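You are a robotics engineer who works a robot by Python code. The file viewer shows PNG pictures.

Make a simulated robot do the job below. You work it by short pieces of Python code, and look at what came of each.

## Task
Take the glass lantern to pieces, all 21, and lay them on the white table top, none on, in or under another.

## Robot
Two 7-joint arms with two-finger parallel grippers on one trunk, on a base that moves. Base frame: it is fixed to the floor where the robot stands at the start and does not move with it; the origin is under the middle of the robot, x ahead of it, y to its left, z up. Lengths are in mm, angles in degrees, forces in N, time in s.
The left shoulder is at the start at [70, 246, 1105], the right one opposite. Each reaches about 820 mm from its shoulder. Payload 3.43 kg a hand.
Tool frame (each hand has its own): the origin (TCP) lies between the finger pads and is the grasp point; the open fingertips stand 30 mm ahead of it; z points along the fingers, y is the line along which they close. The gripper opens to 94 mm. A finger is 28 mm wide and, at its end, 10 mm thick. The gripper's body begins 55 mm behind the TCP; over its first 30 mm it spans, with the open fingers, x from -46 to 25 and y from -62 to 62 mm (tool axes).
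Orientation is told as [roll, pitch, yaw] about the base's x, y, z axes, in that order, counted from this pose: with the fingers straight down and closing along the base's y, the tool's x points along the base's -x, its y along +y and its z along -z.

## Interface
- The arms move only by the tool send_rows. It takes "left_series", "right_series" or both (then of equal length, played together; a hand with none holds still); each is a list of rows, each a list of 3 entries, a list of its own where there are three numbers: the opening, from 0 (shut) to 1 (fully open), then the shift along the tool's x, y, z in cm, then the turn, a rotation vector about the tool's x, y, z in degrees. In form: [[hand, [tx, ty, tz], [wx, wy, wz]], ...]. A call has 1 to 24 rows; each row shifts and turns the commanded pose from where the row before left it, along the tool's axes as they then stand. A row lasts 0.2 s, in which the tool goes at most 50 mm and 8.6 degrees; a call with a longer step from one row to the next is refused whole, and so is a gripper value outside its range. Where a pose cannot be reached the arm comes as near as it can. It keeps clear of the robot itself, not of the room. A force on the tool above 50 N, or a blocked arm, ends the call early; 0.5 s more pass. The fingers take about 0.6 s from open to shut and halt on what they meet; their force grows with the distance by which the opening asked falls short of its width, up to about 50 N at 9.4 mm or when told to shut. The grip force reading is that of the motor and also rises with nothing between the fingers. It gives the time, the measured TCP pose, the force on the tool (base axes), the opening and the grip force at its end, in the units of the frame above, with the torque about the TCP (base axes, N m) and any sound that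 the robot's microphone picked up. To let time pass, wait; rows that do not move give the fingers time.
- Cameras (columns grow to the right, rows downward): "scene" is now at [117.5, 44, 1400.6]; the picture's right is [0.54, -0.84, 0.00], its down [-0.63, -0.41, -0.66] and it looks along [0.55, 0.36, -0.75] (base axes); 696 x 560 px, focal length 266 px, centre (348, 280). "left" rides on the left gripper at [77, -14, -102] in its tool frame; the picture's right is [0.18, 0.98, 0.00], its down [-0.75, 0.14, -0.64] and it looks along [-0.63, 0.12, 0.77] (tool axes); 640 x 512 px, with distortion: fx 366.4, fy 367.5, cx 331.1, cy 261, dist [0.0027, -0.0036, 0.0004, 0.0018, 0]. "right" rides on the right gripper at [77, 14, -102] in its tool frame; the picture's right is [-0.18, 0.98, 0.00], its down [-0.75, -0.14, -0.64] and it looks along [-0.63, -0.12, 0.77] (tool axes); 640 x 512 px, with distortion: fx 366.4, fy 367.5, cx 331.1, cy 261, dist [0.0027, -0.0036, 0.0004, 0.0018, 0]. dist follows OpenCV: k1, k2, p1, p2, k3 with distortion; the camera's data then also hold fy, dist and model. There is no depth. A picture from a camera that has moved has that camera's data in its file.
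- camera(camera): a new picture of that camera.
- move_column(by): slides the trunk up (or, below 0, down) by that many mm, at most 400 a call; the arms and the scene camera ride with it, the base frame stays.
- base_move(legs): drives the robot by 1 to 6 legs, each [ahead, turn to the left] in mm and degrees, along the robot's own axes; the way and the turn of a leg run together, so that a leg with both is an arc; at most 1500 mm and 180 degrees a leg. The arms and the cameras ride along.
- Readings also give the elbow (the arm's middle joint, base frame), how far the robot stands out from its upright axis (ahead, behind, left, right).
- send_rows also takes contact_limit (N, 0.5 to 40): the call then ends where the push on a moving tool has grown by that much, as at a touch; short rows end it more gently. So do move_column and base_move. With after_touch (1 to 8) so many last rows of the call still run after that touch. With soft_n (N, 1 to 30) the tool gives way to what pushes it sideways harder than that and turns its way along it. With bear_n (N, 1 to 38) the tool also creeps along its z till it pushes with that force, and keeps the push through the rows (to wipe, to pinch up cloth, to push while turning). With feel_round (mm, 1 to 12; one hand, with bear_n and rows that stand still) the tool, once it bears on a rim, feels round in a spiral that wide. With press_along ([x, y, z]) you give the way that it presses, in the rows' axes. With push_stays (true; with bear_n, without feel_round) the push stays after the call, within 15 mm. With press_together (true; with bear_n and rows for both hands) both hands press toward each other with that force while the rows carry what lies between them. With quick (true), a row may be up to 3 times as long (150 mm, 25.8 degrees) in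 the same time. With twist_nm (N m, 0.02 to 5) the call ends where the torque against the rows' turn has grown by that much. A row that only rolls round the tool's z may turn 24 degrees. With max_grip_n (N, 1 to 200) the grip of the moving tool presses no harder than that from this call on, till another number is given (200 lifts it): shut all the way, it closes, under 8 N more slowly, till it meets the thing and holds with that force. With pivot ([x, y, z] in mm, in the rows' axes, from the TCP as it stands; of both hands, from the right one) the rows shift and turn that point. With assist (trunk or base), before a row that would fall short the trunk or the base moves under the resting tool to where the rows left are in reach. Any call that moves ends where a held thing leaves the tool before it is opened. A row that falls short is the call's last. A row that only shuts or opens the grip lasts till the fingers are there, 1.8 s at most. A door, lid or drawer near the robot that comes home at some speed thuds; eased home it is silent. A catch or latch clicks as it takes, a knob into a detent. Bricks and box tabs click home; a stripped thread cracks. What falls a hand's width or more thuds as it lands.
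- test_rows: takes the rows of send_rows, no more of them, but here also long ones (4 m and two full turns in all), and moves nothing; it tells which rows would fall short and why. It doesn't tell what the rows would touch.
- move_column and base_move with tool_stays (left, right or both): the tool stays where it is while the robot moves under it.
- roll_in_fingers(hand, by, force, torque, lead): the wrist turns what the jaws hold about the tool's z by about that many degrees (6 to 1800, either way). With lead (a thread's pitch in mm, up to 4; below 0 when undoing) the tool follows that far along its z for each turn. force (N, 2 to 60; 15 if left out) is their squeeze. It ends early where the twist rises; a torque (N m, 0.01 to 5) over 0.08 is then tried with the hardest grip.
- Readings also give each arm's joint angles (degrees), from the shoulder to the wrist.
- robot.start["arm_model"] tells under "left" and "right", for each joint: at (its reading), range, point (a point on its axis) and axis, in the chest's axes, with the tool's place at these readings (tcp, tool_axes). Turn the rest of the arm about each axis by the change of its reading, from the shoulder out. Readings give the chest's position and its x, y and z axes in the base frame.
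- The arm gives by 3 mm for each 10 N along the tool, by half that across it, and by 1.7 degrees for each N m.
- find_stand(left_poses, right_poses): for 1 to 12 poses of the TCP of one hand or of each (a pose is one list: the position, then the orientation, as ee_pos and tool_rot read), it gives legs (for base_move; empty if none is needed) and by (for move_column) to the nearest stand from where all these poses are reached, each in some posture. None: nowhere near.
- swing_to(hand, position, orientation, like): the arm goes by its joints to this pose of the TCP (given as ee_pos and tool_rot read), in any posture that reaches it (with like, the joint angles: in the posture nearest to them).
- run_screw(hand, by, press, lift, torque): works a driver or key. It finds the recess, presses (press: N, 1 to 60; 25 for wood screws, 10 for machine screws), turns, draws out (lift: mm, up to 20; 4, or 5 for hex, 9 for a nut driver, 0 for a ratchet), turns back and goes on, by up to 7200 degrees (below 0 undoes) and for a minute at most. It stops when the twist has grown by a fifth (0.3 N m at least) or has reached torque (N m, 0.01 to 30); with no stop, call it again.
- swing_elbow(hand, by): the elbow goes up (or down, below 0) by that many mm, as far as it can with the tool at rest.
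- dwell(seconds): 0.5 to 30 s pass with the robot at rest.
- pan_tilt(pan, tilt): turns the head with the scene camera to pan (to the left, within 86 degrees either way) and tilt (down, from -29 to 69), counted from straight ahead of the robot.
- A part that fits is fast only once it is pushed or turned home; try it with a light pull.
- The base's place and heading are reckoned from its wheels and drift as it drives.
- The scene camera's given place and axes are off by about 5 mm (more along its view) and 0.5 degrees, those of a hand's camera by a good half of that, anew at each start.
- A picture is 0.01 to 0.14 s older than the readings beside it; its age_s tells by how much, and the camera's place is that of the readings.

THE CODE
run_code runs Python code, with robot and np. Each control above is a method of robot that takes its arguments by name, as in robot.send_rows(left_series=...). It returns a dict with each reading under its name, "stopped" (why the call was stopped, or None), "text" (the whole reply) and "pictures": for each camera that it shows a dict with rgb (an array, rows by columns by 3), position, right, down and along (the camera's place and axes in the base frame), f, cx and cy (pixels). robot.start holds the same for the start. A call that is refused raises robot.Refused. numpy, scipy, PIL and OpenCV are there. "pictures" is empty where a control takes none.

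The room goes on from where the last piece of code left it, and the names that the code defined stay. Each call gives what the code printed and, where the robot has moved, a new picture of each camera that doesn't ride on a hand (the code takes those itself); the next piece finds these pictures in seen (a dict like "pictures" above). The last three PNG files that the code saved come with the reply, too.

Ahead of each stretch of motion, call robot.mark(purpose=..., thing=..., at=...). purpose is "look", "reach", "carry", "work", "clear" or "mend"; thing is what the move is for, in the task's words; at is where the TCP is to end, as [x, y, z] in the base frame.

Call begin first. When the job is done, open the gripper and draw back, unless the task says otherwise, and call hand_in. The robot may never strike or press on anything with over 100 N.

Request:
begin()

```text
The code runs in /workdir/runs/start0.
clock: 0.0
left_ee_pos: [403.4, 399.1, 1124.8]
left_tool_rot: [0.0, 0.1, 0.0]
left_wrist_force: [0.8, 0.2, -0.3]
left_torque: [-0.01, 0.02, 0.0]
left_width: 94.0
left_grip_force: 0.1
left_joint angles: [148.7, 77.8, 60.6, 106.4, 47.2, 150.7, 147.2]
left_elbow: [127.7, 524.1, 1172.8]
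right_ee_pos: [358.6, 1.7, 1124.1]
right_tool_rot: [0.1, 0.0, -0.1]
right_wrist_force: [0.1, 0.0, 0.0]
right_torque: [-0.02, 0.0, -0.04]
right_width: 93.9
right_grip_force: 0.0
right_joint angles: [127.9, 21.7, 88.2, 103.6, 89.2, 114.6, -135.4]
right_elbow: [290.5, -325.0, 1275.6]
trunk travel left (down, up): [-685.0, 155.0]
robot x, y, heading: [2.8, 0.3, 0.1]
stands out: [462.0, 272.0, 592.0, 381.0]
chest position: [-0.4, 0.3, 1105.3]
chest axes: [[1.0, 0.0, -0.0001], [0.0, 1.0, -0.0002], [0.0001, 0.0002, 1.0]]
head pan, tilt: [33.0, 48.9]
at 0 s; pictures: scene
```

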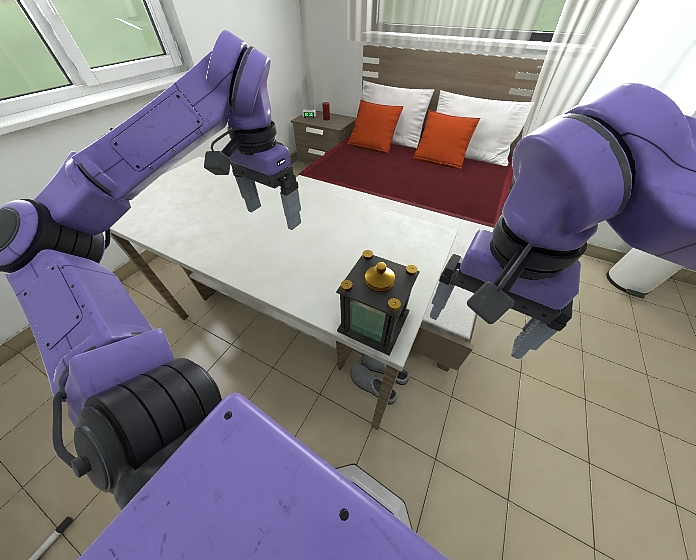

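```python
from PIL import Image
import cv2, json
print(robot.start.keys())
print(robot.start['arm_model'])
P={}
for c in ['scene','left','right']:
    r=robot.camera(camera=c)
    p=r['pictures'][c]; P[c]=p
    print({k:v for k,v in p.items() if k!='rgb'})
    Image.fromarray(p['rgb']).save(f'{c}.png')
im=Image.fromarray(P['scene']['rgb']).crop((310,220,450,380)).resize((980,1120),Image.LANCZOS); im.save('crop.png')
print([m for m in dir(robot) if not m.startswith('_')])
```

```text
dict_keys(['stopped', 'text', 'clock', 'left_ee_pos', 'left_tool_rot', 'left_wrist_force', 'left_torque', 'left_width', 'left_grip_force', 'left_joint angles', 'left_elbow', 'right_ee_pos', 'right_tool_rot', 'right_wrist_force', 'right_torque', 'right_width', 'right_grip_force', 'right_joint angles', 'right_elbow', 'trunk travel left (down, up)', 'robot x, y, heading', 'stands out', 'chest position', 'chest axes', 'head pan, tilt', 'pictures', 'arm_model'])
{'left': {'at': [148.75, 77.85, 60.63, 106.4, 47.18, 150.71, 147.19], 'range': [[-66.0, 170.0], [-23.0, 147.0], [-147.0, 147.0], [2.0, 144.0], [-164.0, 164.0], [-164.0, 164.0], [-172.0, 172.0]], 'point': [[69.9, 176.9, 0.1], [69.9, 246.1, 0.1], [79.4, 331.0, 15.8], [127.0, 523.7, 66.3], [222.5, 501.6, 118.6], [403.4, 398.8, 210.5], [403.3, 398.7, 155.5]], 'axis': [[0.0, -1.0, -0.0002], [-0.855, -0.0001, 0.5187], [-0.1092, -0.9776, -0.1801], [0.4964, 0.1034, -0.8619], [-0.7953, 0.4521, -0.4038], [-0.4689, 0.728, 0.5001], [0.0, 0.0002, 1.0]], 'slides': [False, False, False, False, False, False, False], 'tcp': [403.3, 398.7, 20.5], 'tool_axes': [[-1.0, 0.0003, 0.0], [0.0003, 1.0, -0.0002], [0.0, -0.0002, -1.0]]}, 'right': {'at': [127.86, 21.73, 88.21, 103.61, 89.23, 114.59, -135.4], 'range': [[-66.0, 170.0], [-23.0, 147.0], [-147.0, 147.0],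 [2.0, 144.0], [-164.0, 164.0], [-164.0, 164.0], [-172.0, 172.0]], 'point': [[69.9, -177.3, 0.0], [69.9, -246.5, 0.0], [133.6, -278.6, 49.6], [291.4, -326.2, 171.1], [328.7, -224.5, 195.7], [358.3, 0.6, 210.0], [358.2, 0.7, 155.0]], 'axis': [[0.0, -1.0, -0.0002], [0.6139, 0.0001, -0.7894], [0.7333, -0.3704, 0.5702], [-0.6044, 0.0289, 0.7961], [0.1301, 0.9895, 0.0628], [-0.6084, 0.6172, -0.4989], [-0.0009, 0.0011, -1.0]], 'slides': [False, False, False, False, False, False, False], 'tcp': [358.1, 0.8, 20.0], 'tool_axes': [[-1.0, 0.0001, 0.0009], [0.0001, 1.0, 0.0011], [-0.0009, 0.0011, -1.0]]}}
{'position': array([ 117.5,   44. , 1400.6]), 'right': array([ 5.445e-01, -8.387e-01,  1.000e-04]), 'down': array([-0.6323, -0.4105, -0.657 ]), 'along': array([ 0.5511,  0.3577, -0.7539]), 'f': 266.4, 'cx': 348.0, 'cy': 280.0, 'age_s': 0.051}
{'position': array([ 326.7,  384.1, 1226.5]), 'right': array([-1.830e-01,  9.831e-01, -7.000e-04]), 'down': array([0.7537, 0.1407, 0.6419]), 'along': array([ 0.6312,  0.117 , -0.7668]), 'f': 366.4, 'cx': 331.1, 'cy': 261.0, 'fy': 367.5, 'dist': array([ 0.0027, -0.0036,  0.0004,  0.0018,  0.    ]), 'model': 'radial', 'age_s': 0.04}
{'position': array([ 281.1,   16.6, 1226.8]), 'right': array([1.832e-01, 9.831e-01, 8.000e-04]), 'down': array([ 0.7543, -0.1411,  0.6413]), 'along': array([ 0.6305, -0.1169, -0.7673]), 'f': 366.4, 'cx': 331.1, 'cy': 261.0, 'fy': 367.5, 'dist': array([ 0.0027, -0.0036,  0.0004,  0.0018,  0.    ]), 'model': 'radial', 'age_s': 0.021}
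['Refused', 'start']
at 0 s; pictures: left.png, right.png, crop.png
```

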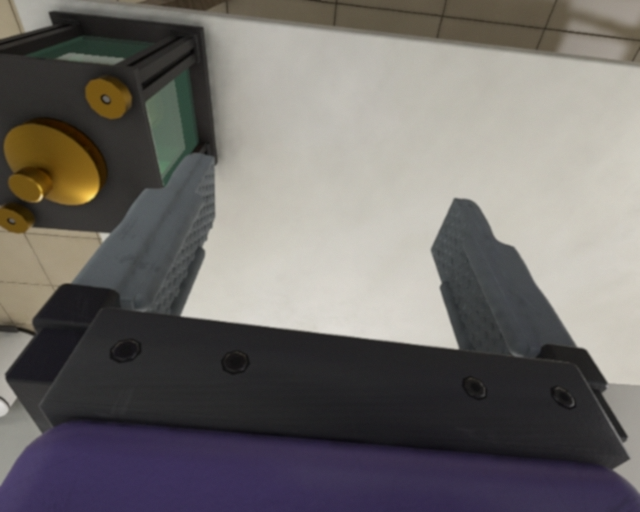

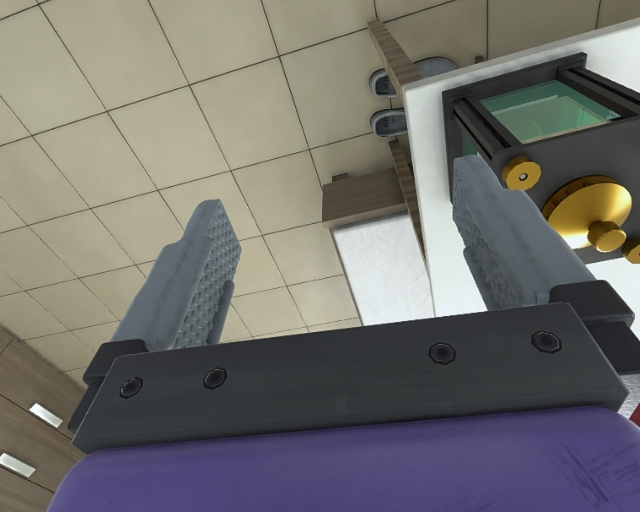

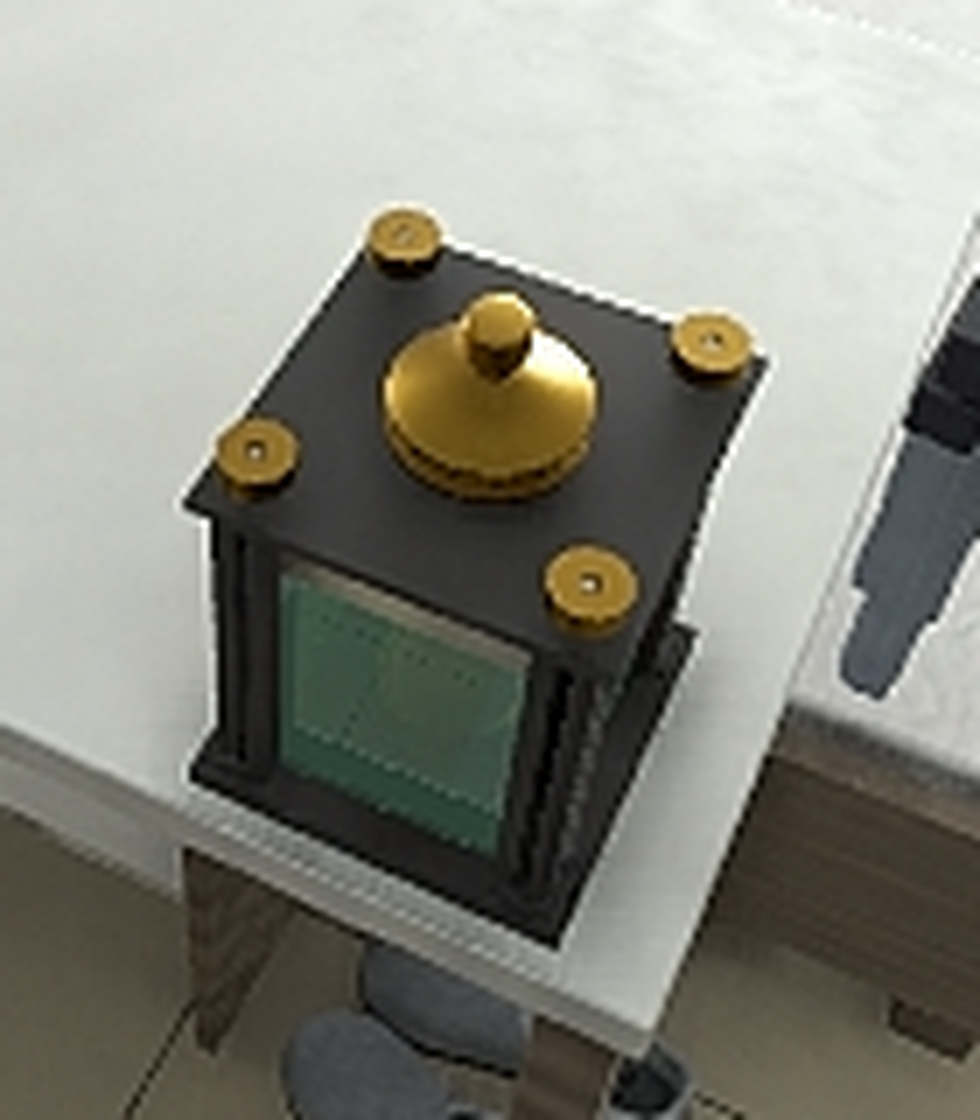

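```python
from scipy.spatial.transform import Rotation as Rot
def ray(p,u,v):
    if 'dist' in p:
        K=np.array([[p['f'],0,p['cx']],[0,p.get('fy',p['f']),p['cy']],[0,0,1]])
        x,y=cv2.undistortPoints(np.array([[[u,v]]],float),K,np.array(p['dist']))[0,0]
    else: x,y=(u-p['cx'])/p['f'],(v-p['cy'])/p['f']
    d=np.array(p['along'])+x*np.array(p['right'])+y*np.array(p['down'])
    return np.array(p['position'],float),d/np.linalg.norm(d)
def onz(p,u,v,z):
    o,d=ray(p,u,v); return o+d*(z-o[2])/d[2]
def proj(p,X):
    X=np.atleast_2d(np.array(X,float))-p['position']
    c=np.stack([X@p['right'],X@p['down'],X@p['along']],1)
    K=np.array([[p['f'],0,p['cx']],[0,p.get('fy',p['f']),p['cy']],[0,0,1]])
    uv,_=cv2.projectPoints(c,np.zeros(3),np.zeros(3),K,np.array(p.get('dist',np.zeros(5)),float))
    return uv[:,0]
def tri(obs):
    A=np.zeros((3,3));b=np.zeros(3);R=[]
    for p,u,v in obs:
        o,d=ray(p,u,v);M=np.eye(3)-np.outer(d,d);A+=M;b+=M@o;R.append((o,M))
    X=np.linalg.solve(A,b)
    return X.round(1),[round(float(np.linalg.norm(M@(X-o))),1) for o,M in R]
from PIL import ImageDraw
def crop(p,box,name,s=None,grid=20,gamma=1.0,pts=None):
    x0,y0,x1,y1=box
    if s is None: s=max(1,int(min(1200/(x1-x0),1100/(y1-y0))))
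    a=p['rgb'] if gamma==1 else (255*(p['rgb']/255.)**gamma).astype(np.uint8)
    im=Image.fromarray(a).crop(box).resize(((x1-x0)*s,(y1-y0)*s),Image.BICUBIC)
    d=ImageDraw.Draw(im)
    if grid:
        for x in range((x0//grid+1)*grid,x1,grid):
            X=(x-x0+.5)*s; d.line([(X,0),(X,10)],fill=(255,0,0)); d.text((X+2,10),str(x),fill=(255,0,0))
            for y in range((y0//grid+1)*grid,y1,grid):
                Y=(y-y0+.5)*s; d.ellipse([X-1,Y-1,X+1,Y+1],fill=(255,0,0))
        for y in range((y0//grid+1)*grid,y1,grid):
            Y=(y-y0+.5)*s; d.line([(0,Y),(10,Y)],fill=(255,0,0)); d.text((12,Y-5),str(y),fill=(255,0,0))
    if pts is not None:
        for u,v in proj(p,pts):
            X=(u-x0+.5)*s;Y=(v-y0+.5)*s; d.ellipse([X-2,Y-2,X+2,Y+2],fill=(0,255,255))
    im.save(name); return s
print(crop(P['left'],(0,0,240,250),'l.png',gamma=.6))
print(crop(P['right'],(400,30,640,280),'r.png',gamma=.6))
print(crop(P['scene'],(320,235,440,375),'s.png',gamma=.6))
P0=dict(P)
```

```text
4
4
7
at 0 s; pictures: l.png, r.png, s.png
```

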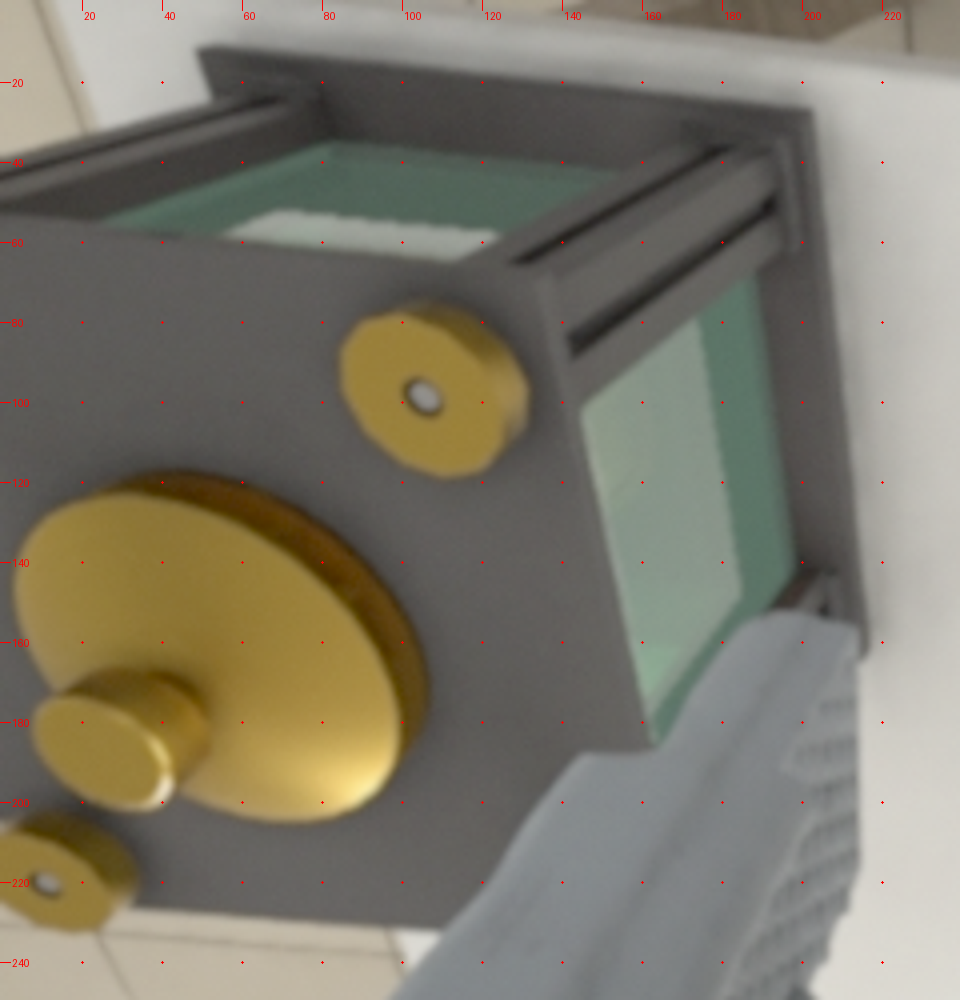

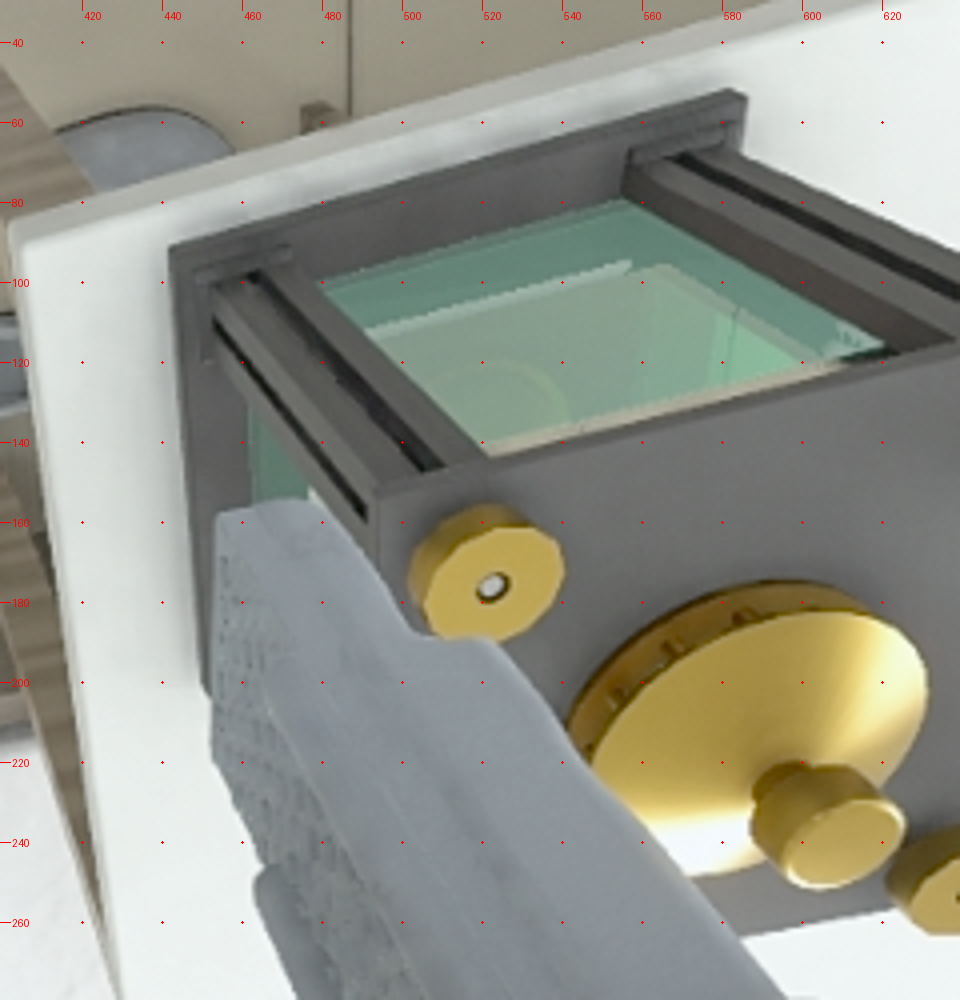

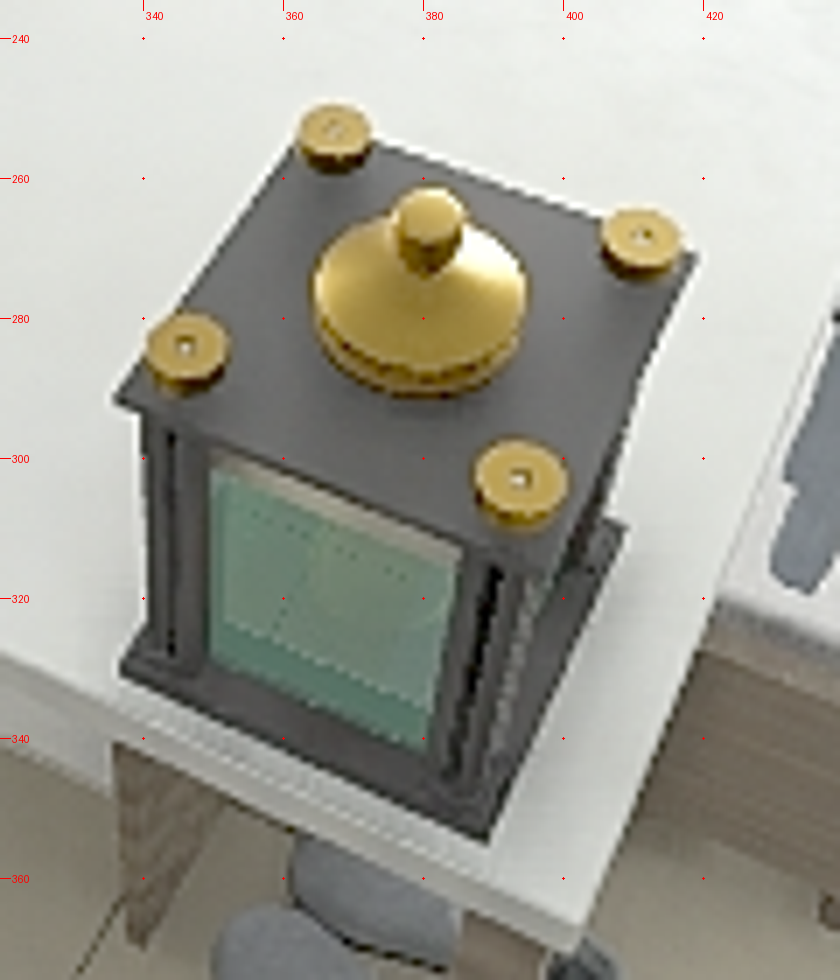

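```python
S,L,R_=P0['scene'],P0['left'],P0['right']
def cs(x,y): return (S,320+x/7-.5,235+y/7-.5)
def cl(x,y): return (L,x/4-.5,y/4-.5)
def cr(x,y): return (R_,400+x/4-.5,30+y/4-.5)
print('nut NL',tri([cs(186,347),cl(424,397)]))
print('nut NR',tri([cs(520,479),cr(492,586)]))
print('nut FR',tri([cs(641,235),cl(47,883)]))
print('nut FL',tri([cs(334,130),cr(968,895)]))
print('knob',tri([cs(430,212),cl(102,751),cr(843,842)]),tri([cl(102,751),cr(843,842)]))
print('base NL top',tri([cs(120,667),cl(812,120),cr(747,98)]),tri([cl(812,120),cr(747,98)]))
print('base NR top',tri([cs(488,835),cl(199,54),cr(172,257)]),tri([cl(199,54),cr(172,257)]))
print('base NR bot',tri([cs(487,843),cl(215,44),cr(168,246)]))
print('base NL bot',tri([cs(122,676),cl(815,108),cr(731,88)]))
print('roof NL',tri([cs(114,400),cl(535,280)]))
print('roof NR',tri([cs(547,572),cr(383,499)]))
print('table NR',tri([cs(583,922),cr(20,245)]))
crop(S,(90,130,480,450),'s.png',s=3)
```

```text
nut NL (array([426.5, 247.7, 965.1]), [2.3, 2.3])
nut NR (array([443.3, 142.6, 955.4]), [1.3, 1.3])
nut FR (array([543.1, 150.2, 967.7]), [1.7, 1.7])
nut FL (array([545.3, 264.3, 954.9]), [2.6, 2.6])
knob (array([486.2, 198.2, 999.2]), [2.1, 1.1, 1.3]) (array([487.2, 197.2, 999.1]), [0.2, 0.2])
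base NL top (array([408. , 265.9, 787.9]), [3.8, 1.4, 2.8]) (array([409.2, 265.7, 791. ]), [0.7, 0.7])
base NR top (array([420.3, 117.5, 791.6]), [3.1, 1.5, 1.8]) (array([421.4, 117.1, 793.1]), [0.3, 0.3])
base NR bot (array([419.4, 117.7, 785.2]), [2.0, 0.7, 1.5])
base NL bot (array([406.9, 264.9, 782.1]), [2.8, 0.8, 2.4])
roof NL (array([408.7, 262.1, 948.6]), [3.0, 3.0])
roof NR (array([427.1, 124.1, 942.1]), [1.5, 1.5])
table NR (array([418.2,  78.7, 767.2]), [0.4, 0.4])
at 0 s; pictures: s.png
```

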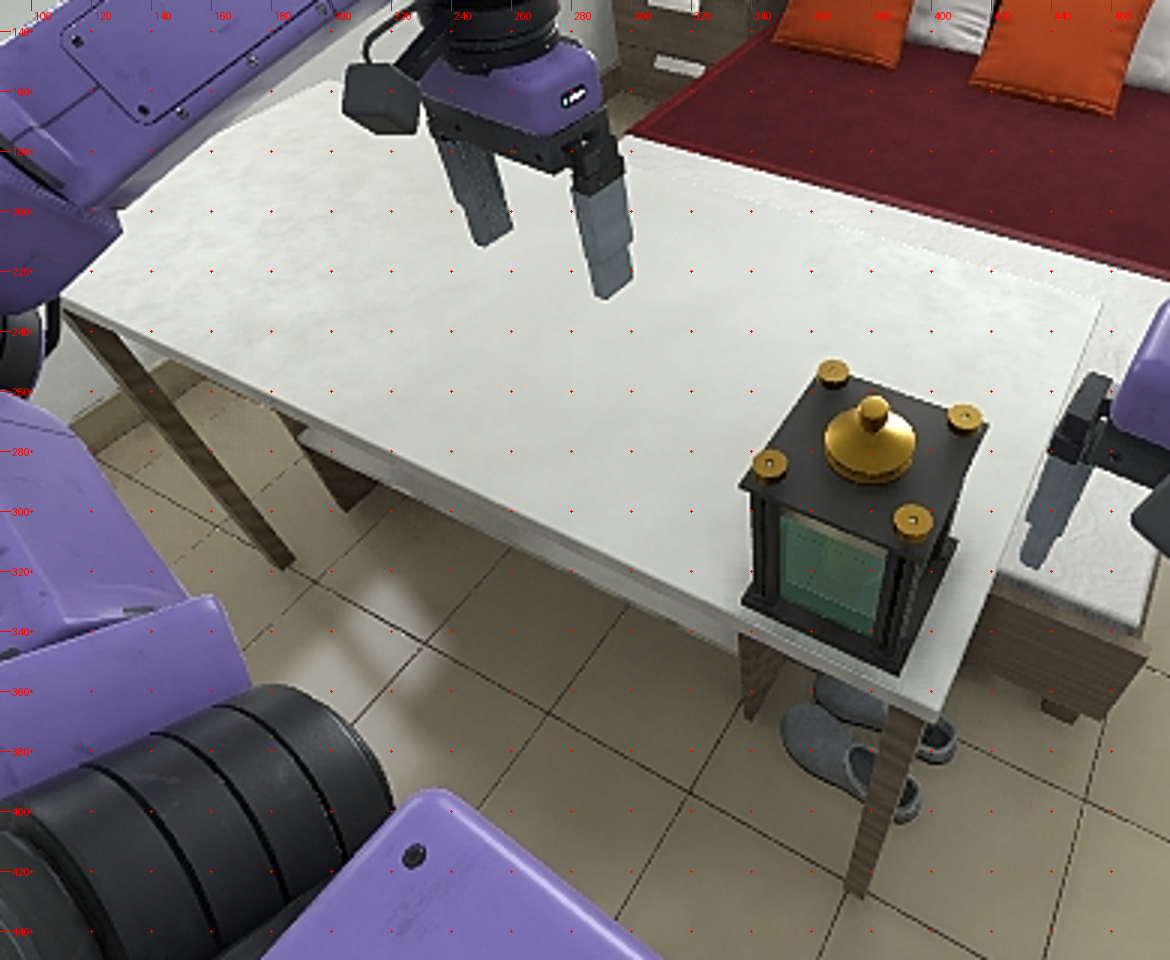

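```python
from scipy.optimize import least_squares
def corr(p,e):
    # e: 3 shift in camera axes (mm), 3 rot (deg)
    M=np.stack([p['right'],p['down'],p['along']],1)
    q=dict(p); q['position']=np.array(p['position'])+M@e[:3]
    M2=M@Rot.from_rotvec(np.radians(e[3:])).as_matrix()
    q['right'],q['down'],q['along']=M2.T
    return q
for c in P0: P0[c]['cam']=c
OBS=[] # (name, pic,u,v)
def add(n,*o):
    for p,u,v in o: OBS.append((n,p,u,v))
add(('nut',-1,1),cs(186,347),cl(424,397))
add(('nut',-1,-1),cs(520,479),cr(492,586))
add(('nut',1,-1),cs(641,235),cl(47,883))
add(('nut',1,1),cs(334,130))
add(('knob',0,0),cs(430,212),cl(102,751),cr(843,842))
add(('bt',-1,1),cs(120,667),cl(812,120),cr(747,98))
add(('bt',-1,-1),cs(488,835),cl(199,54),cr(172,257))
add(('bt',1,-1),cs(627,528))
add(('bb',-1,-1),cs(487,843),cl(215,44),cr(168,246))
add(('bb',-1,1),cs(122,676),cl(815,108),cr(731,88))
add(('roof',-1,1),cs(114,400),cl(535,280))
add(('roof',-1,-1),cs(547,572),cr(383,499))
add(('roof',1,-1),cs(699,255))
def model(n,x):
    cx,cy,yaw,a,zn,zk,b,zbt,zbb,rf,zr=x[:11]
    h,z={'nut':(a,zn),'knob':(0,zk),'bt':(b,zbt),'bb':(b,zbb),'roof':(rf,zr)}[n[0]]
    c,s=np.cos(np.radians(yaw)),np.sin(np.radians(yaw))
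    return np.array([cx+h*(c*n[1]-s*n[2]),cy+h*(s*n[1]+c*n[2]),z])
CI={'scene':0,'left':1,'right':2}
def res(x):
    r=[];E=x[11:].reshape(3,6)
    for n,p,u,v in OBS:
        r+=list((proj(corr(p,E[CI[p['cam']]]),model(n,x))[0]-[u,v])/0.6)
    r+=list(E[0]/[4,4,6,.4,.4,.4]);r+=list(E[1]/[2,2,3,.25,.25,.25]);r+=list(E[2]/[2,2,3,.25,.25,.25])
    return np.array(r)
x0=np.r_[487,198,5,53,960,999,75,792,783,70,946,np.zeros(18)]
so=least_squares(res,x0);X=so.x
print(X[:11].round(1));print(X[11:].reshape(3,6).round(2));print(so.fun.round(1))
print(np.sqrt(np.diag(np.linalg.inv(so.jac.T@so.jac)))[:11].round(1))
E=X[11:].reshape(3,6)
Sc=corr(S,E[0])
for n,(x,y) in dict(NR=(940,708),FR=(1103,299),NL=(60,297),FL=(330,80)).items():
    print(n,onz(Sc,90+x/3-.5,130+y/3-.5,X[8]).round())
```

```text
[486.5 198.8   5.   54.2 966.4 999.4  73.8 794.1 786.5  70.3 951.4]
[[ 0.57 -0.86  2.13  0.24  0.13  0.39]
 [ 0.12 -0.36  1.4   0.17  0.03 -0.08]
 [-0.28  0.18 -1.87  0.15  0.14  0.01]]
[ 0.  -0.   0.1 -0.3 -0.1  0.1  0.6 -0.1  0.3  0.5 -0.   0.2  0.3  0.2
 -0.1  1.1  0.1  0.5 -0.3  0.4 -0.3 -0.6 -1.8 -1.6 -0.1 -1.2  0.4  0.2
  0.1 -1.6  0.7 -0.5  0.5 -0.7  0.   0.7  0.9  1.  -0.3  0.8 -0.6 -0.2
  0.3  1.5  0.2  0.5  0.5 -1.2  0.2  0.1 -0.4 -0.1 -0.6 -0.  -0.5 -0.3
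  0.1 -0.2  0.4  0.6  0.3  1.   0.1 -0.2  0.5  0.7  0.1 -0.3 -0.1  0.1
 -0.6  0.6  0.6  0. ]
[2.4 1.6 0.2 0.5 3.3 3.  0.6 4.8 4.9 0.7 3.5]
NR [414.  79. 787.]
FR [997. 132. 787.]
NL [ 312. 1219.  787.]
FL [ 880. 1449.  787.]
at 0 s; pictures: none, as the robot has not moved
```

```python
R0=np.diag([-1.,1,-1])
def RM(rpy): return Rot.from_euler('xyz',rpy,degrees=True).as_matrix()@R0
def RPY(R): return Rot.from_matrix(R@R0).as_euler('xyz',degrees=True)
ST=dict(robot.start); GR={'left':1.0,'right':1.0}
def upd(r):
    ST.update({k:v for k,v in r.items() if k!='pictures'}); return r
def pose(h): return np.array(ST[h+'_ee_pos'],float),RM(ST[h+'_tool_rot'])
def show(r,h='left'):
    print('t',r.get('clock'),'stop',r['stopped'],'pos',r[h+'_ee_pos'],'rot',r[h+'_tool_rot'],'F',r[h+'_wrist_force'],'T',r[h+'_torque'],'w',r[h+'_width'],'g',r[h+'_grip_force'],'q',r[h+'_joint angles'])
    ex={k:v for k,v in r.items() if k not in robot.start}
    if ex: print('  ',ex)
def asR(o,Rprev):
    if o is None: return Rprev
    o=np.array(o,float)
    return o if o.shape==(3,3) else (RM([0,0,float(o)]) if o.ndim==0 else RM(o))
def plan(h,wps,v=45.,w=8.0,blend=40.,start=None,g0=None,acc=16.,vend=6.):
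    """wps: (pos, orientation, opening mm or None). Gives a smooth list of poses, one for each row."""
    p,R=start or pose(h); g=GR[h] if g0 is None else g0
    K=[(p,R,g)]
    for q,o,op in wps:
        K.append((K[-1][0] if q is None else np.array(q,float),asR(o,K[-1][1]),K[-1][2] if op is None else op/94.))
    Ls=[max(np.linalg.norm(b[0]-a[0]),np.degrees(Rot.from_matrix(a[1].T@b[1]).magnitude())*v/w,1e-3) for a,b in zip(K,K[1:])]
    C=np.r_[0,np.cumsum(Ls)]
    def mix(a,b,t):
        return (a[0]+(b[0]-a[0])*t,a[1]@Rot.from_rotvec(Rot.from_matrix(a[1].T@b[1]).as_rotvec()*t).as_matrix(),a[2]+(b[2]-a[2])*t)
    def lin(s):
        i=int(min(max(np.searchsorted(C,s)-1,0),len(Ls)-1)); return mix(K[i],K[i+1],(s-C[i])/Ls[i])
    def at(s):
        for i in range(1,len(K)-1):
            b=min(blend,Ls[i-1]/2,Ls[i]/2)
            if abs(s-C[i])<b:
                t=(s-C[i]+b)/(2*b); return mix(mix(lin(C[i]-b),K[i],t),mix(K[i],lin(C[i]+b),t),t)
        return lin(s)
    n=1
    while True:
        st=np.array([min(v,acc*(i+.7),vend+acc*0.8*(n-1-i)) for i in range(n)])
        if st.sum()>=C[-1]: break
        n+=1
    ss=np.cumsum(st*C[-1]/st.sum())
    return [K[0]]+[at(s) for s in ss]
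def torows(ps):
    return [[float(np.clip(b[2],0,1)),(a[1].T@(b[0]-a[0])/10).tolist(),np.degrees(Rot.from_matrix(a[1].T@b[1]).as_rotvec()).tolist()] for a,b in zip(ps,ps[1:])]
def send(h,rows,quiet=False,**kw):
    for i in range(0,len(rows),24):
        r=upd(robot.send_rows(**{h+'_series':rows[i:i+24]},**kw)); GR[h]=rows[i:i+24][-1][0]
        if r['stopped']: break
    if not quiet or r['stopped']: show(r,h)
    return r
def go(h,wps,v=45.,w=8.0,blend=40.,vend=6.,**kw):
    return send(h,torows(plan(h,wps,v,w,blend,vend=vend)),**kw)
def test(h,wps):
    K=[pose(h)+(GR[h],)]
    for q,o,op in wps: K.append((np.array(q,float),asR(o,K[-1][1]),K[-1][2]))
    return robot.test_rows(**{h+'_series':torows(K)})['text']
PICS=[]
def snap(c,name=None):
    p=robot.camera(camera=c)['pictures'][c]; p['cam']=c; PICS.append(p); p['i']=len(PICS)-1
    if name: Image.fromarray(p['rgb']).save(name)
    return p
def cc(p): return corr(p,E[CI[p['cam']]])
print(test('left',[([486.5,199,1080],-40,50)]))
robot.mark(purpose='reach',thing='lantern cap knob',at=[486.5,199,1080])
r=go('left',[([470,235,1110],-34,55),([486.5,199,1075],-40,50)])
print(r['text'])
a=snap('left'); crop(a,(0,0,640,512),'l.png',s=2,grid=40,gamma=.7)
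```

```text
every row is in reach
t 2.5 stop None pos [487.5, 199.6, 1075.0] rot [-0.1, -0.2, -40.1] F [0.7, 0.1, 0.6] T [-0.02, 0.0, -0.01] w 49.1 g 0.0 q [122.6, 47.5, 75.7, 100.0, 73.1, 118.5, 150.9]
   {"left joints allow a turn about the tool's z of": [320.0, -20.0]}
clock: 2.5
left_ee_pos: [487.5, 199.6, 1075.0]
left_tool_rot: [-0.1, -0.2, -40.1]
left_wrist_force: [0.7, 0.1, 0.6]
left_torque: [-0.02, 0.0, -0.01]
left_width: 49.1
left_grip_force: 0.0
left_joint angles: [122.6, 47.5, 75.7, 100.0, 73.1, 118.5, 150.9]
left_elbow: [255.9, 437.8, 1217.6]
right_ee_pos: [358.7, 1.9, 1124.0]
right_tool_rot: [0.1, 0.0, -0.1]
right_wrist_force: [0.4, -0.5, 0.0]
right_torque: [0.03, -0.02, 0.0]
right_width: 93.9
right_grip_force: 0.0
right_joint angles: [127.9, 21.7, 88.2, 103.6, 89.2, 114.6, -135.4]
right_elbow: [290.5, -325.0, 1275.6]
left joints allow a turn about the tool's z of: [320.0, -20.0]
trunk travel left (down, up): [-685.0, 155.0]
robot x, y, heading: [2.8, 0.3, 0.1]
stands out: [541.0, 272.0, 514.0, 380.0]
chest position: [-0.4, 0.3, 1105.3]
chest axes: [[1.0, 0.0, -0.0001], [0.0, 1.0, -0.0002], [0.0001, 0.0002, 1.0]]
head pan, tilt: [33.0, 48.9]
at 2 s; pictures: scene, l.png
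```

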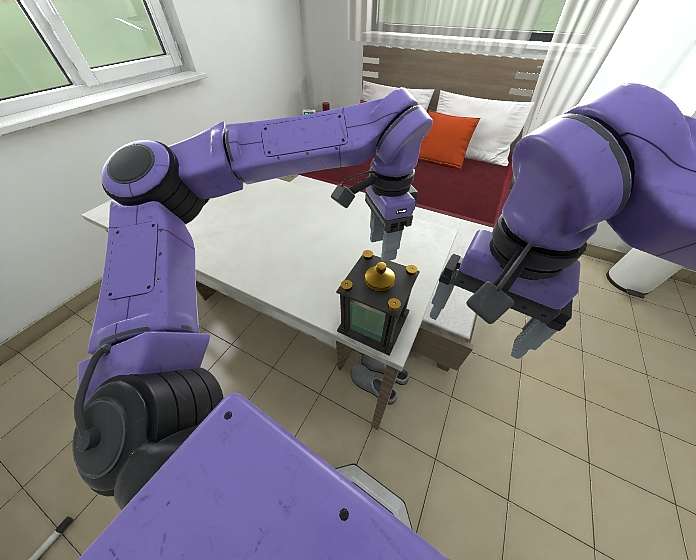

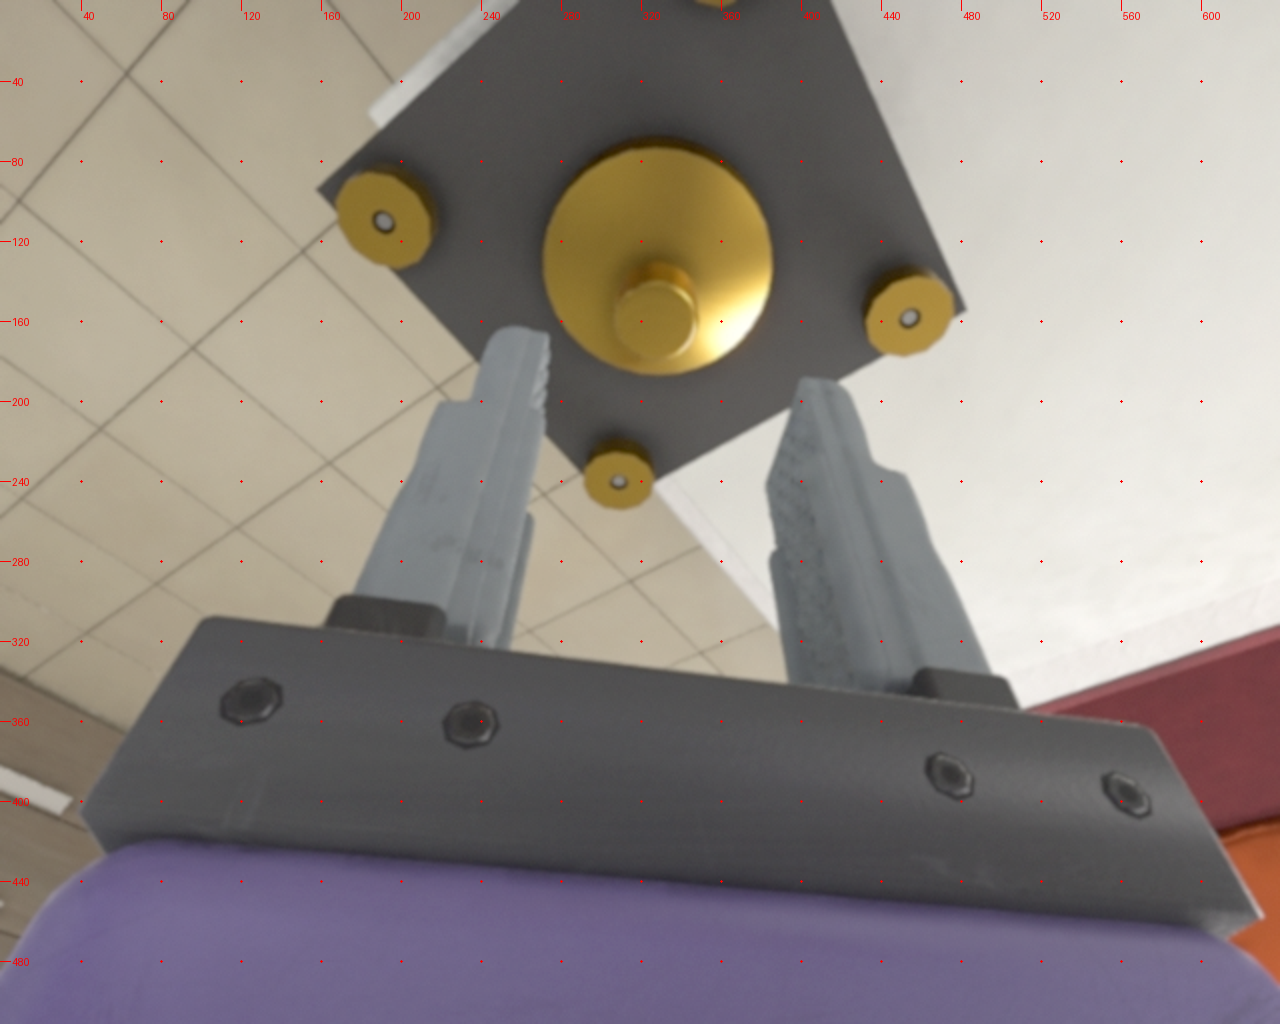

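```python
def c2(p,x,y): return (p,x/2-.5,y/2-.5)
add(('nut',-1,-1),c2(a,384,221));add(('nut',1,-1),c2(a,619,481));add(('nut',1,1),c2(a,909.5,316.5));add(('knob',0,0),c2(a,654.5,324))
add(('roof',-1,-1),c2(a,317,189));add(('roof',1,1),c2(a,967,310))
so=least_squares(res,X);X=so.x;E=X[11:].reshape(3,6)
print(X[:11].round(1));print(E.round(2));print(so.fun.round(1))
print(np.sqrt(np.diag(np.linalg.inv(so.jac.T@so.jac)))[:11].round(1))
p,R=pose('left')
tips=[p+R@np.array([x,y,30]) for x in(-14,14) for y in(-24.5,24.5,-34.5,34.5)]
def circ(c,r,z,n=24): return [[c[0]+r*np.cos(t),c[1]+r*np.sin(t),z] for t in np.linspace(0,2*np.pi,n,endpoint=False)]
pts=tips+circ(X[:2],10,X[5])+circ(X[:2],33,968)+circ(model(('nut',1,1),X),13,X[4])
crop(cc(a),(220,50,500,280),'l.png',pts=pts,gamma=.7)
s=snap('scene');crop(cc(s),(330,200,440,330),'s.png',pts=pts,gamma=.7)
crop(cc(P0['right']),(480,140,640,280),'r.png',pts=circ(X[:2],10,X[5])+circ(X[:2],10,X[5]-14)+circ(X[:2],33,968)+circ(X[:2],33,X[10]),gamma=.7)
```

```text
[ 483.6  196.9    5.1   54.3  967.3 1000.8   73.9  795.1  787.5   70.7
  952.8]
[[ 0.57  0.56 -1.56  0.19  0.13  0.37]
 [-0.14 -2.8  -1.98  0.08 -0.06 -0.16]
 [-2.76 -0.61 -4.42  0.19  0.14 -0.03]]
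[-0.   0.1 -0.3  0.  -0.   0.2  0.2 -0.4  0.3  0.6  0.6  0.   0.3  0.3
 -0.1  1.  -0.5  1.3  0.2  0.8 -0.4 -0.6 -1.9 -1.8  0.  -1.2  0.4  0.2
  0.2 -1.6  0.6 -0.4  0.5 -0.8  0.   0.6  1.1  1.  -0.3  0.9 -0.7 -0.2
  0.3  1.3  0.3  0.5  0.2 -1.2 -0.2  0.  -0.1  0.1 -1.2 -0.3 -0.2 -0.6
  0.2 -0.2 -0.3  0.5 -0.1  0.8  0.7 -2.   0.2  0.2 -0.3  0.4  0.1  0.1
 -0.3  0.5  0.3  0.9 -0.1 -1.4 -0.7  0.3 -0.2 -0.6 -1.4 -0.3 -1.5  0.8
  0.5 -0.1]
[2.1 1.  0.2 0.4 2.8 2.6 0.5 4.  4.  0.6 2.8]
at 2 s; pictures: l.png, s.png, r.png
```

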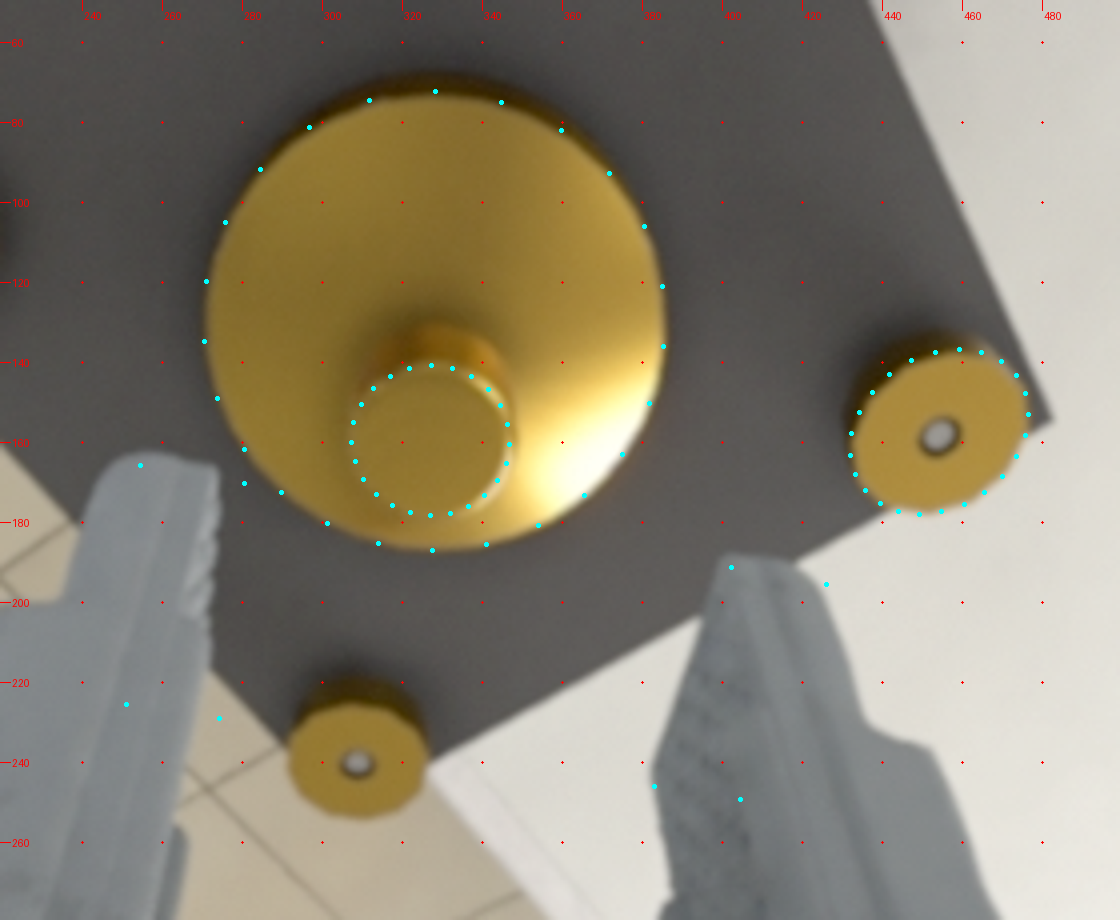

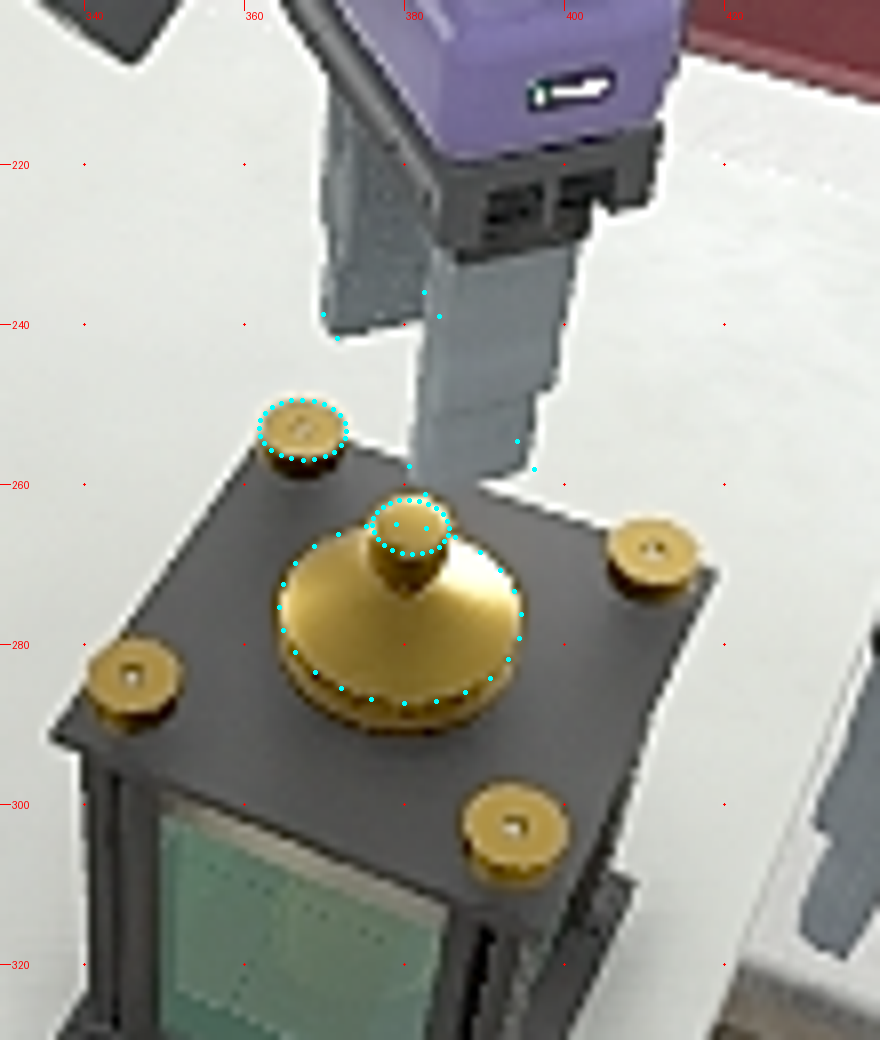

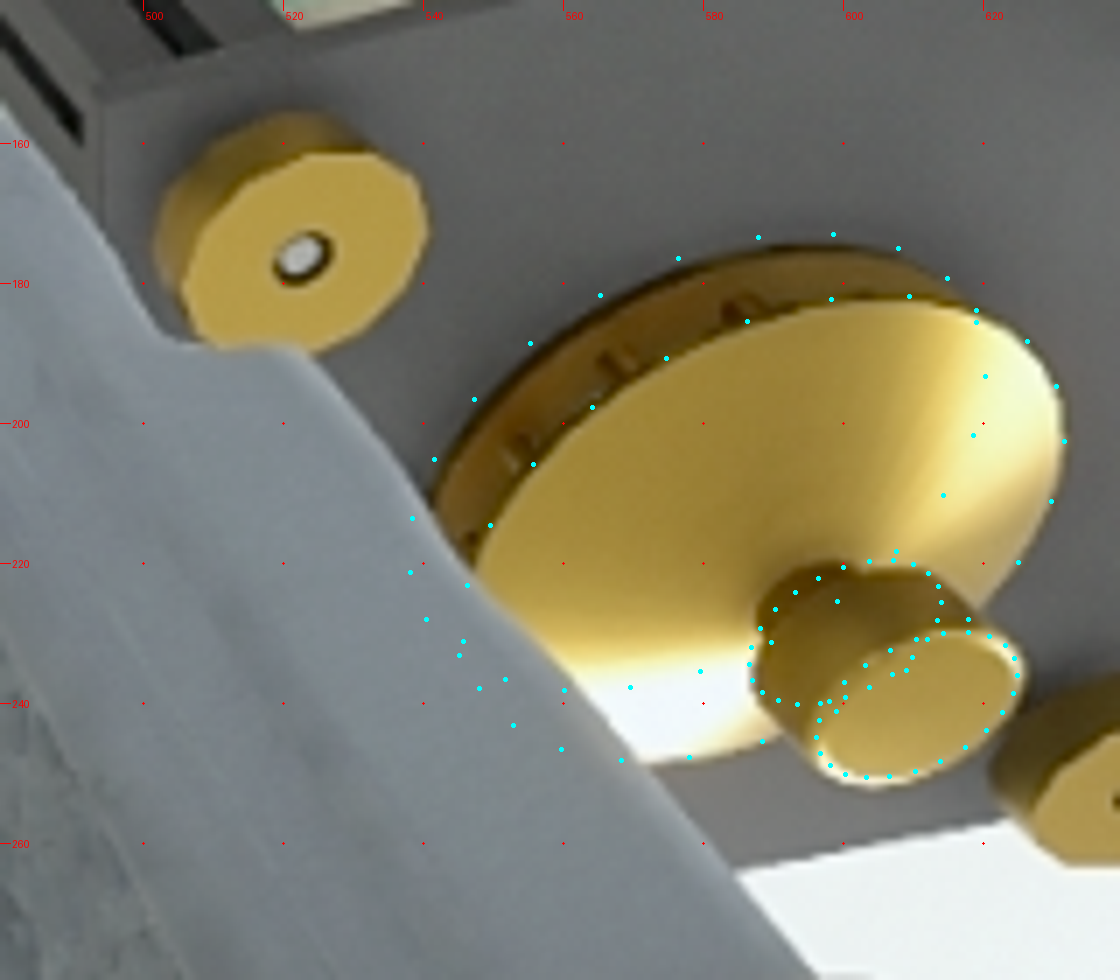

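```python
a['tool']=pose('left'); P0['left']['tool']=(np.array(robot.start['left_ee_pos']),RM(robot.start['left_tool_rot']))
P0['right']['tool']=(np.array(robot.start['right_ee_pos']),RM(robot.start['right_tool_rot']))
for p in (a,P0['left'],P0['right']):
    t,R=p['tool']; print(R.T@(p['position']-t),R.T@p['along'],R.T@p['right'])
TIP=[(a,-24.55,273.5,166),(a,24.55,399.5,188.5),(P0['left'],-47,214,156.5),(P0['left'],47,455,198),(P0['right'],47,453.3,157.5),(P0['right'],-47,219,199)]
def res2(x):
    r=list(res(x[:29]));E=x[11:29].reshape(3,6)
    for p,y,u,v in TIP:
        t,R=p['tool']; r+=list((proj(corr(p,E[CI[p['cam']]]),t+R@np.array([14+x[29],y+np.sign(y)*x[30],30+x[31]]))[0]-[u,v])/1.0)
    return np.r_[r,x[29]/1.,x[30]/.5,x[31]/1.]
so=least_squares(res2,np.r_[X,0,0,0],loss='soft_l1');X=so.x[:29];E=X[11:].reshape(3,6)
print(X[:11].round(1));print(E.round(2),so.x[29:]);print(so.fun.round(1))
crop(P0['left'],(170,130,500,270),'l.png');crop(P0['right'],(170,130,500,270),'r.png')
```

```text
[  77.08039088  -15.96487575 -101.24196799] [-0.63075025  0.11743446  0.76710261] [1.83943198e-01 9.82880363e-01 7.42485544e-04]
[  76.87738307  -15.         -101.56597842] [-0.63253736  0.117       0.76569718] [0.1829985  0.9831     0.00101939]
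[  77.52588735   14.94393709 -102.6740743 ] [-0.63070307 -0.11713841  0.76709672] [-1.81483889e-01  9.83418145e-01  9.16388980e-04]
[486.3 196.7   5.   54.9 964.  997.4  74.4 790.4 782.7  71.3 949.4]
[[ 0.96  1.16 -2.18  0.2   0.19  0.43]
 [ 1.15 -2.5   0.02  0.02 -0.09 -0.11]
 [-3.33 -1.85 -2.54  0.1   0.01  0.16]] [-0.06002328  0.35189097 -0.34304583]
[-0.1  0.1 -0.4  0.   0.   0.3  0.   0.1  0.4  0.6  0.3  0.2  0.3  0.2
 -0.1  1.2  0.   0.9  0.2  0.8 -0.3 -0.6 -2.4 -1.7 -0.  -1.8  0.3  0.1
  0.2 -1.6  0.6 -0.3  0.4 -0.8 -0.   0.5  1.   1.  -0.4  1.  -0.6 -0.3
 -0.2  1.3  0.2 -0.1  0.1 -1.2 -0.3 -0.  -0.1  0.2 -1.6  0.2 -0.1 -0.6
  0.1 -0.6 -0.4  0.2 -0.1  0.6  0.8 -3.   0.1 -0.3 -0.3  0.2  0.2  0.3
 -0.4  0.5  0.5  1.1  0.6 -1.2  0.   0.1 -0.4 -0.4 -1.7 -0.9 -0.8  0.4
  0.   0.6  2.   2.3  1.9  1.4 -0.9 -0.7 -1.8 -0.9  0.   0.1  0.2 -1.1
 -0.1  0.7 -0.3]
at 2 s; pictures: l.png, r.png
```

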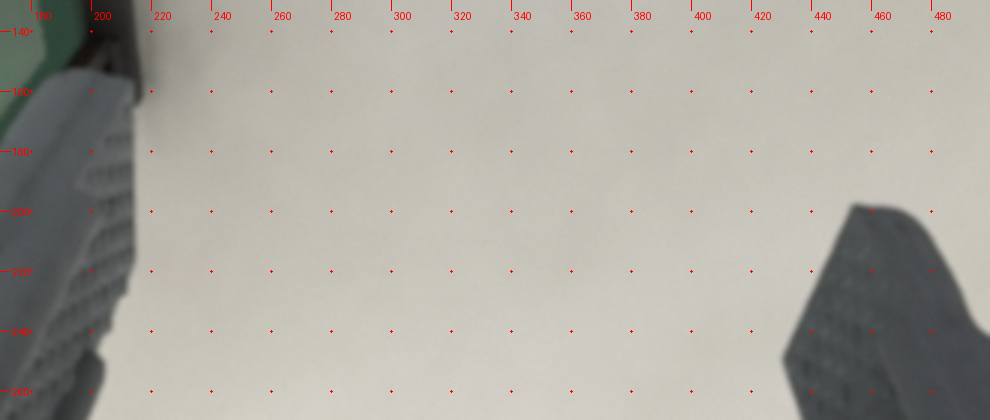

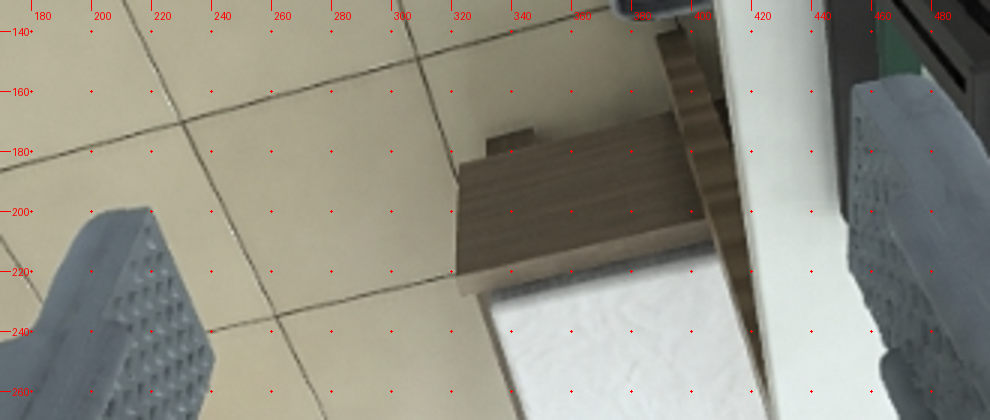

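```python
Z3=[0,0,0]
def grip(h,mm,n=None,**kw):
    if n: kw['max_grip_n']=n
    return send(h,[[mm/94.,Z3,Z3]],**kw)
robot.mark(purpose='reach',thing='lantern cap knob',at=[486,197,1016])
r=go('left',[([486,197,1016],-40,36)],v=30)
r=grip('left',0,15)
b=snap('left'); crop(b,(180,60,500,320),'l.png',gamma=.7)
```

```text
t 3.6 stop None pos [485.8, 197.7, 1016.3] rot [-0.1, 0.3, -40.0] F [-0.3, -0.5, 0.2] T [-0.02, 0.01, -0.02] w 37.7 g 0.0 q [116.4, 49.1, 74.9, 104.4, 71.6, 111.2, 156.9]
   {"left joints allow a turn about the tool's z of": [330.0, -50.0]}
t 5.4 stop None pos [483.9, 197.8, 1016.1] rot [0.2, 0.2, -40.0] F [0.3, 0.1, 0.1] T [-0.03, 0.04, -0.02] w 21.3 g 14.6 q [116.5, 49.2, 74.9, 104.7, 71.5, 111.2, 157.2]
   {'left_mean force': [0.21, -0.02, 0.23], 'right_mean force': [-0.06, 0.13, 0.09], "left joints allow a turn about the tool's z of": [330.0, -50.0]}
at 5 s; pictures: scene, l.png
```

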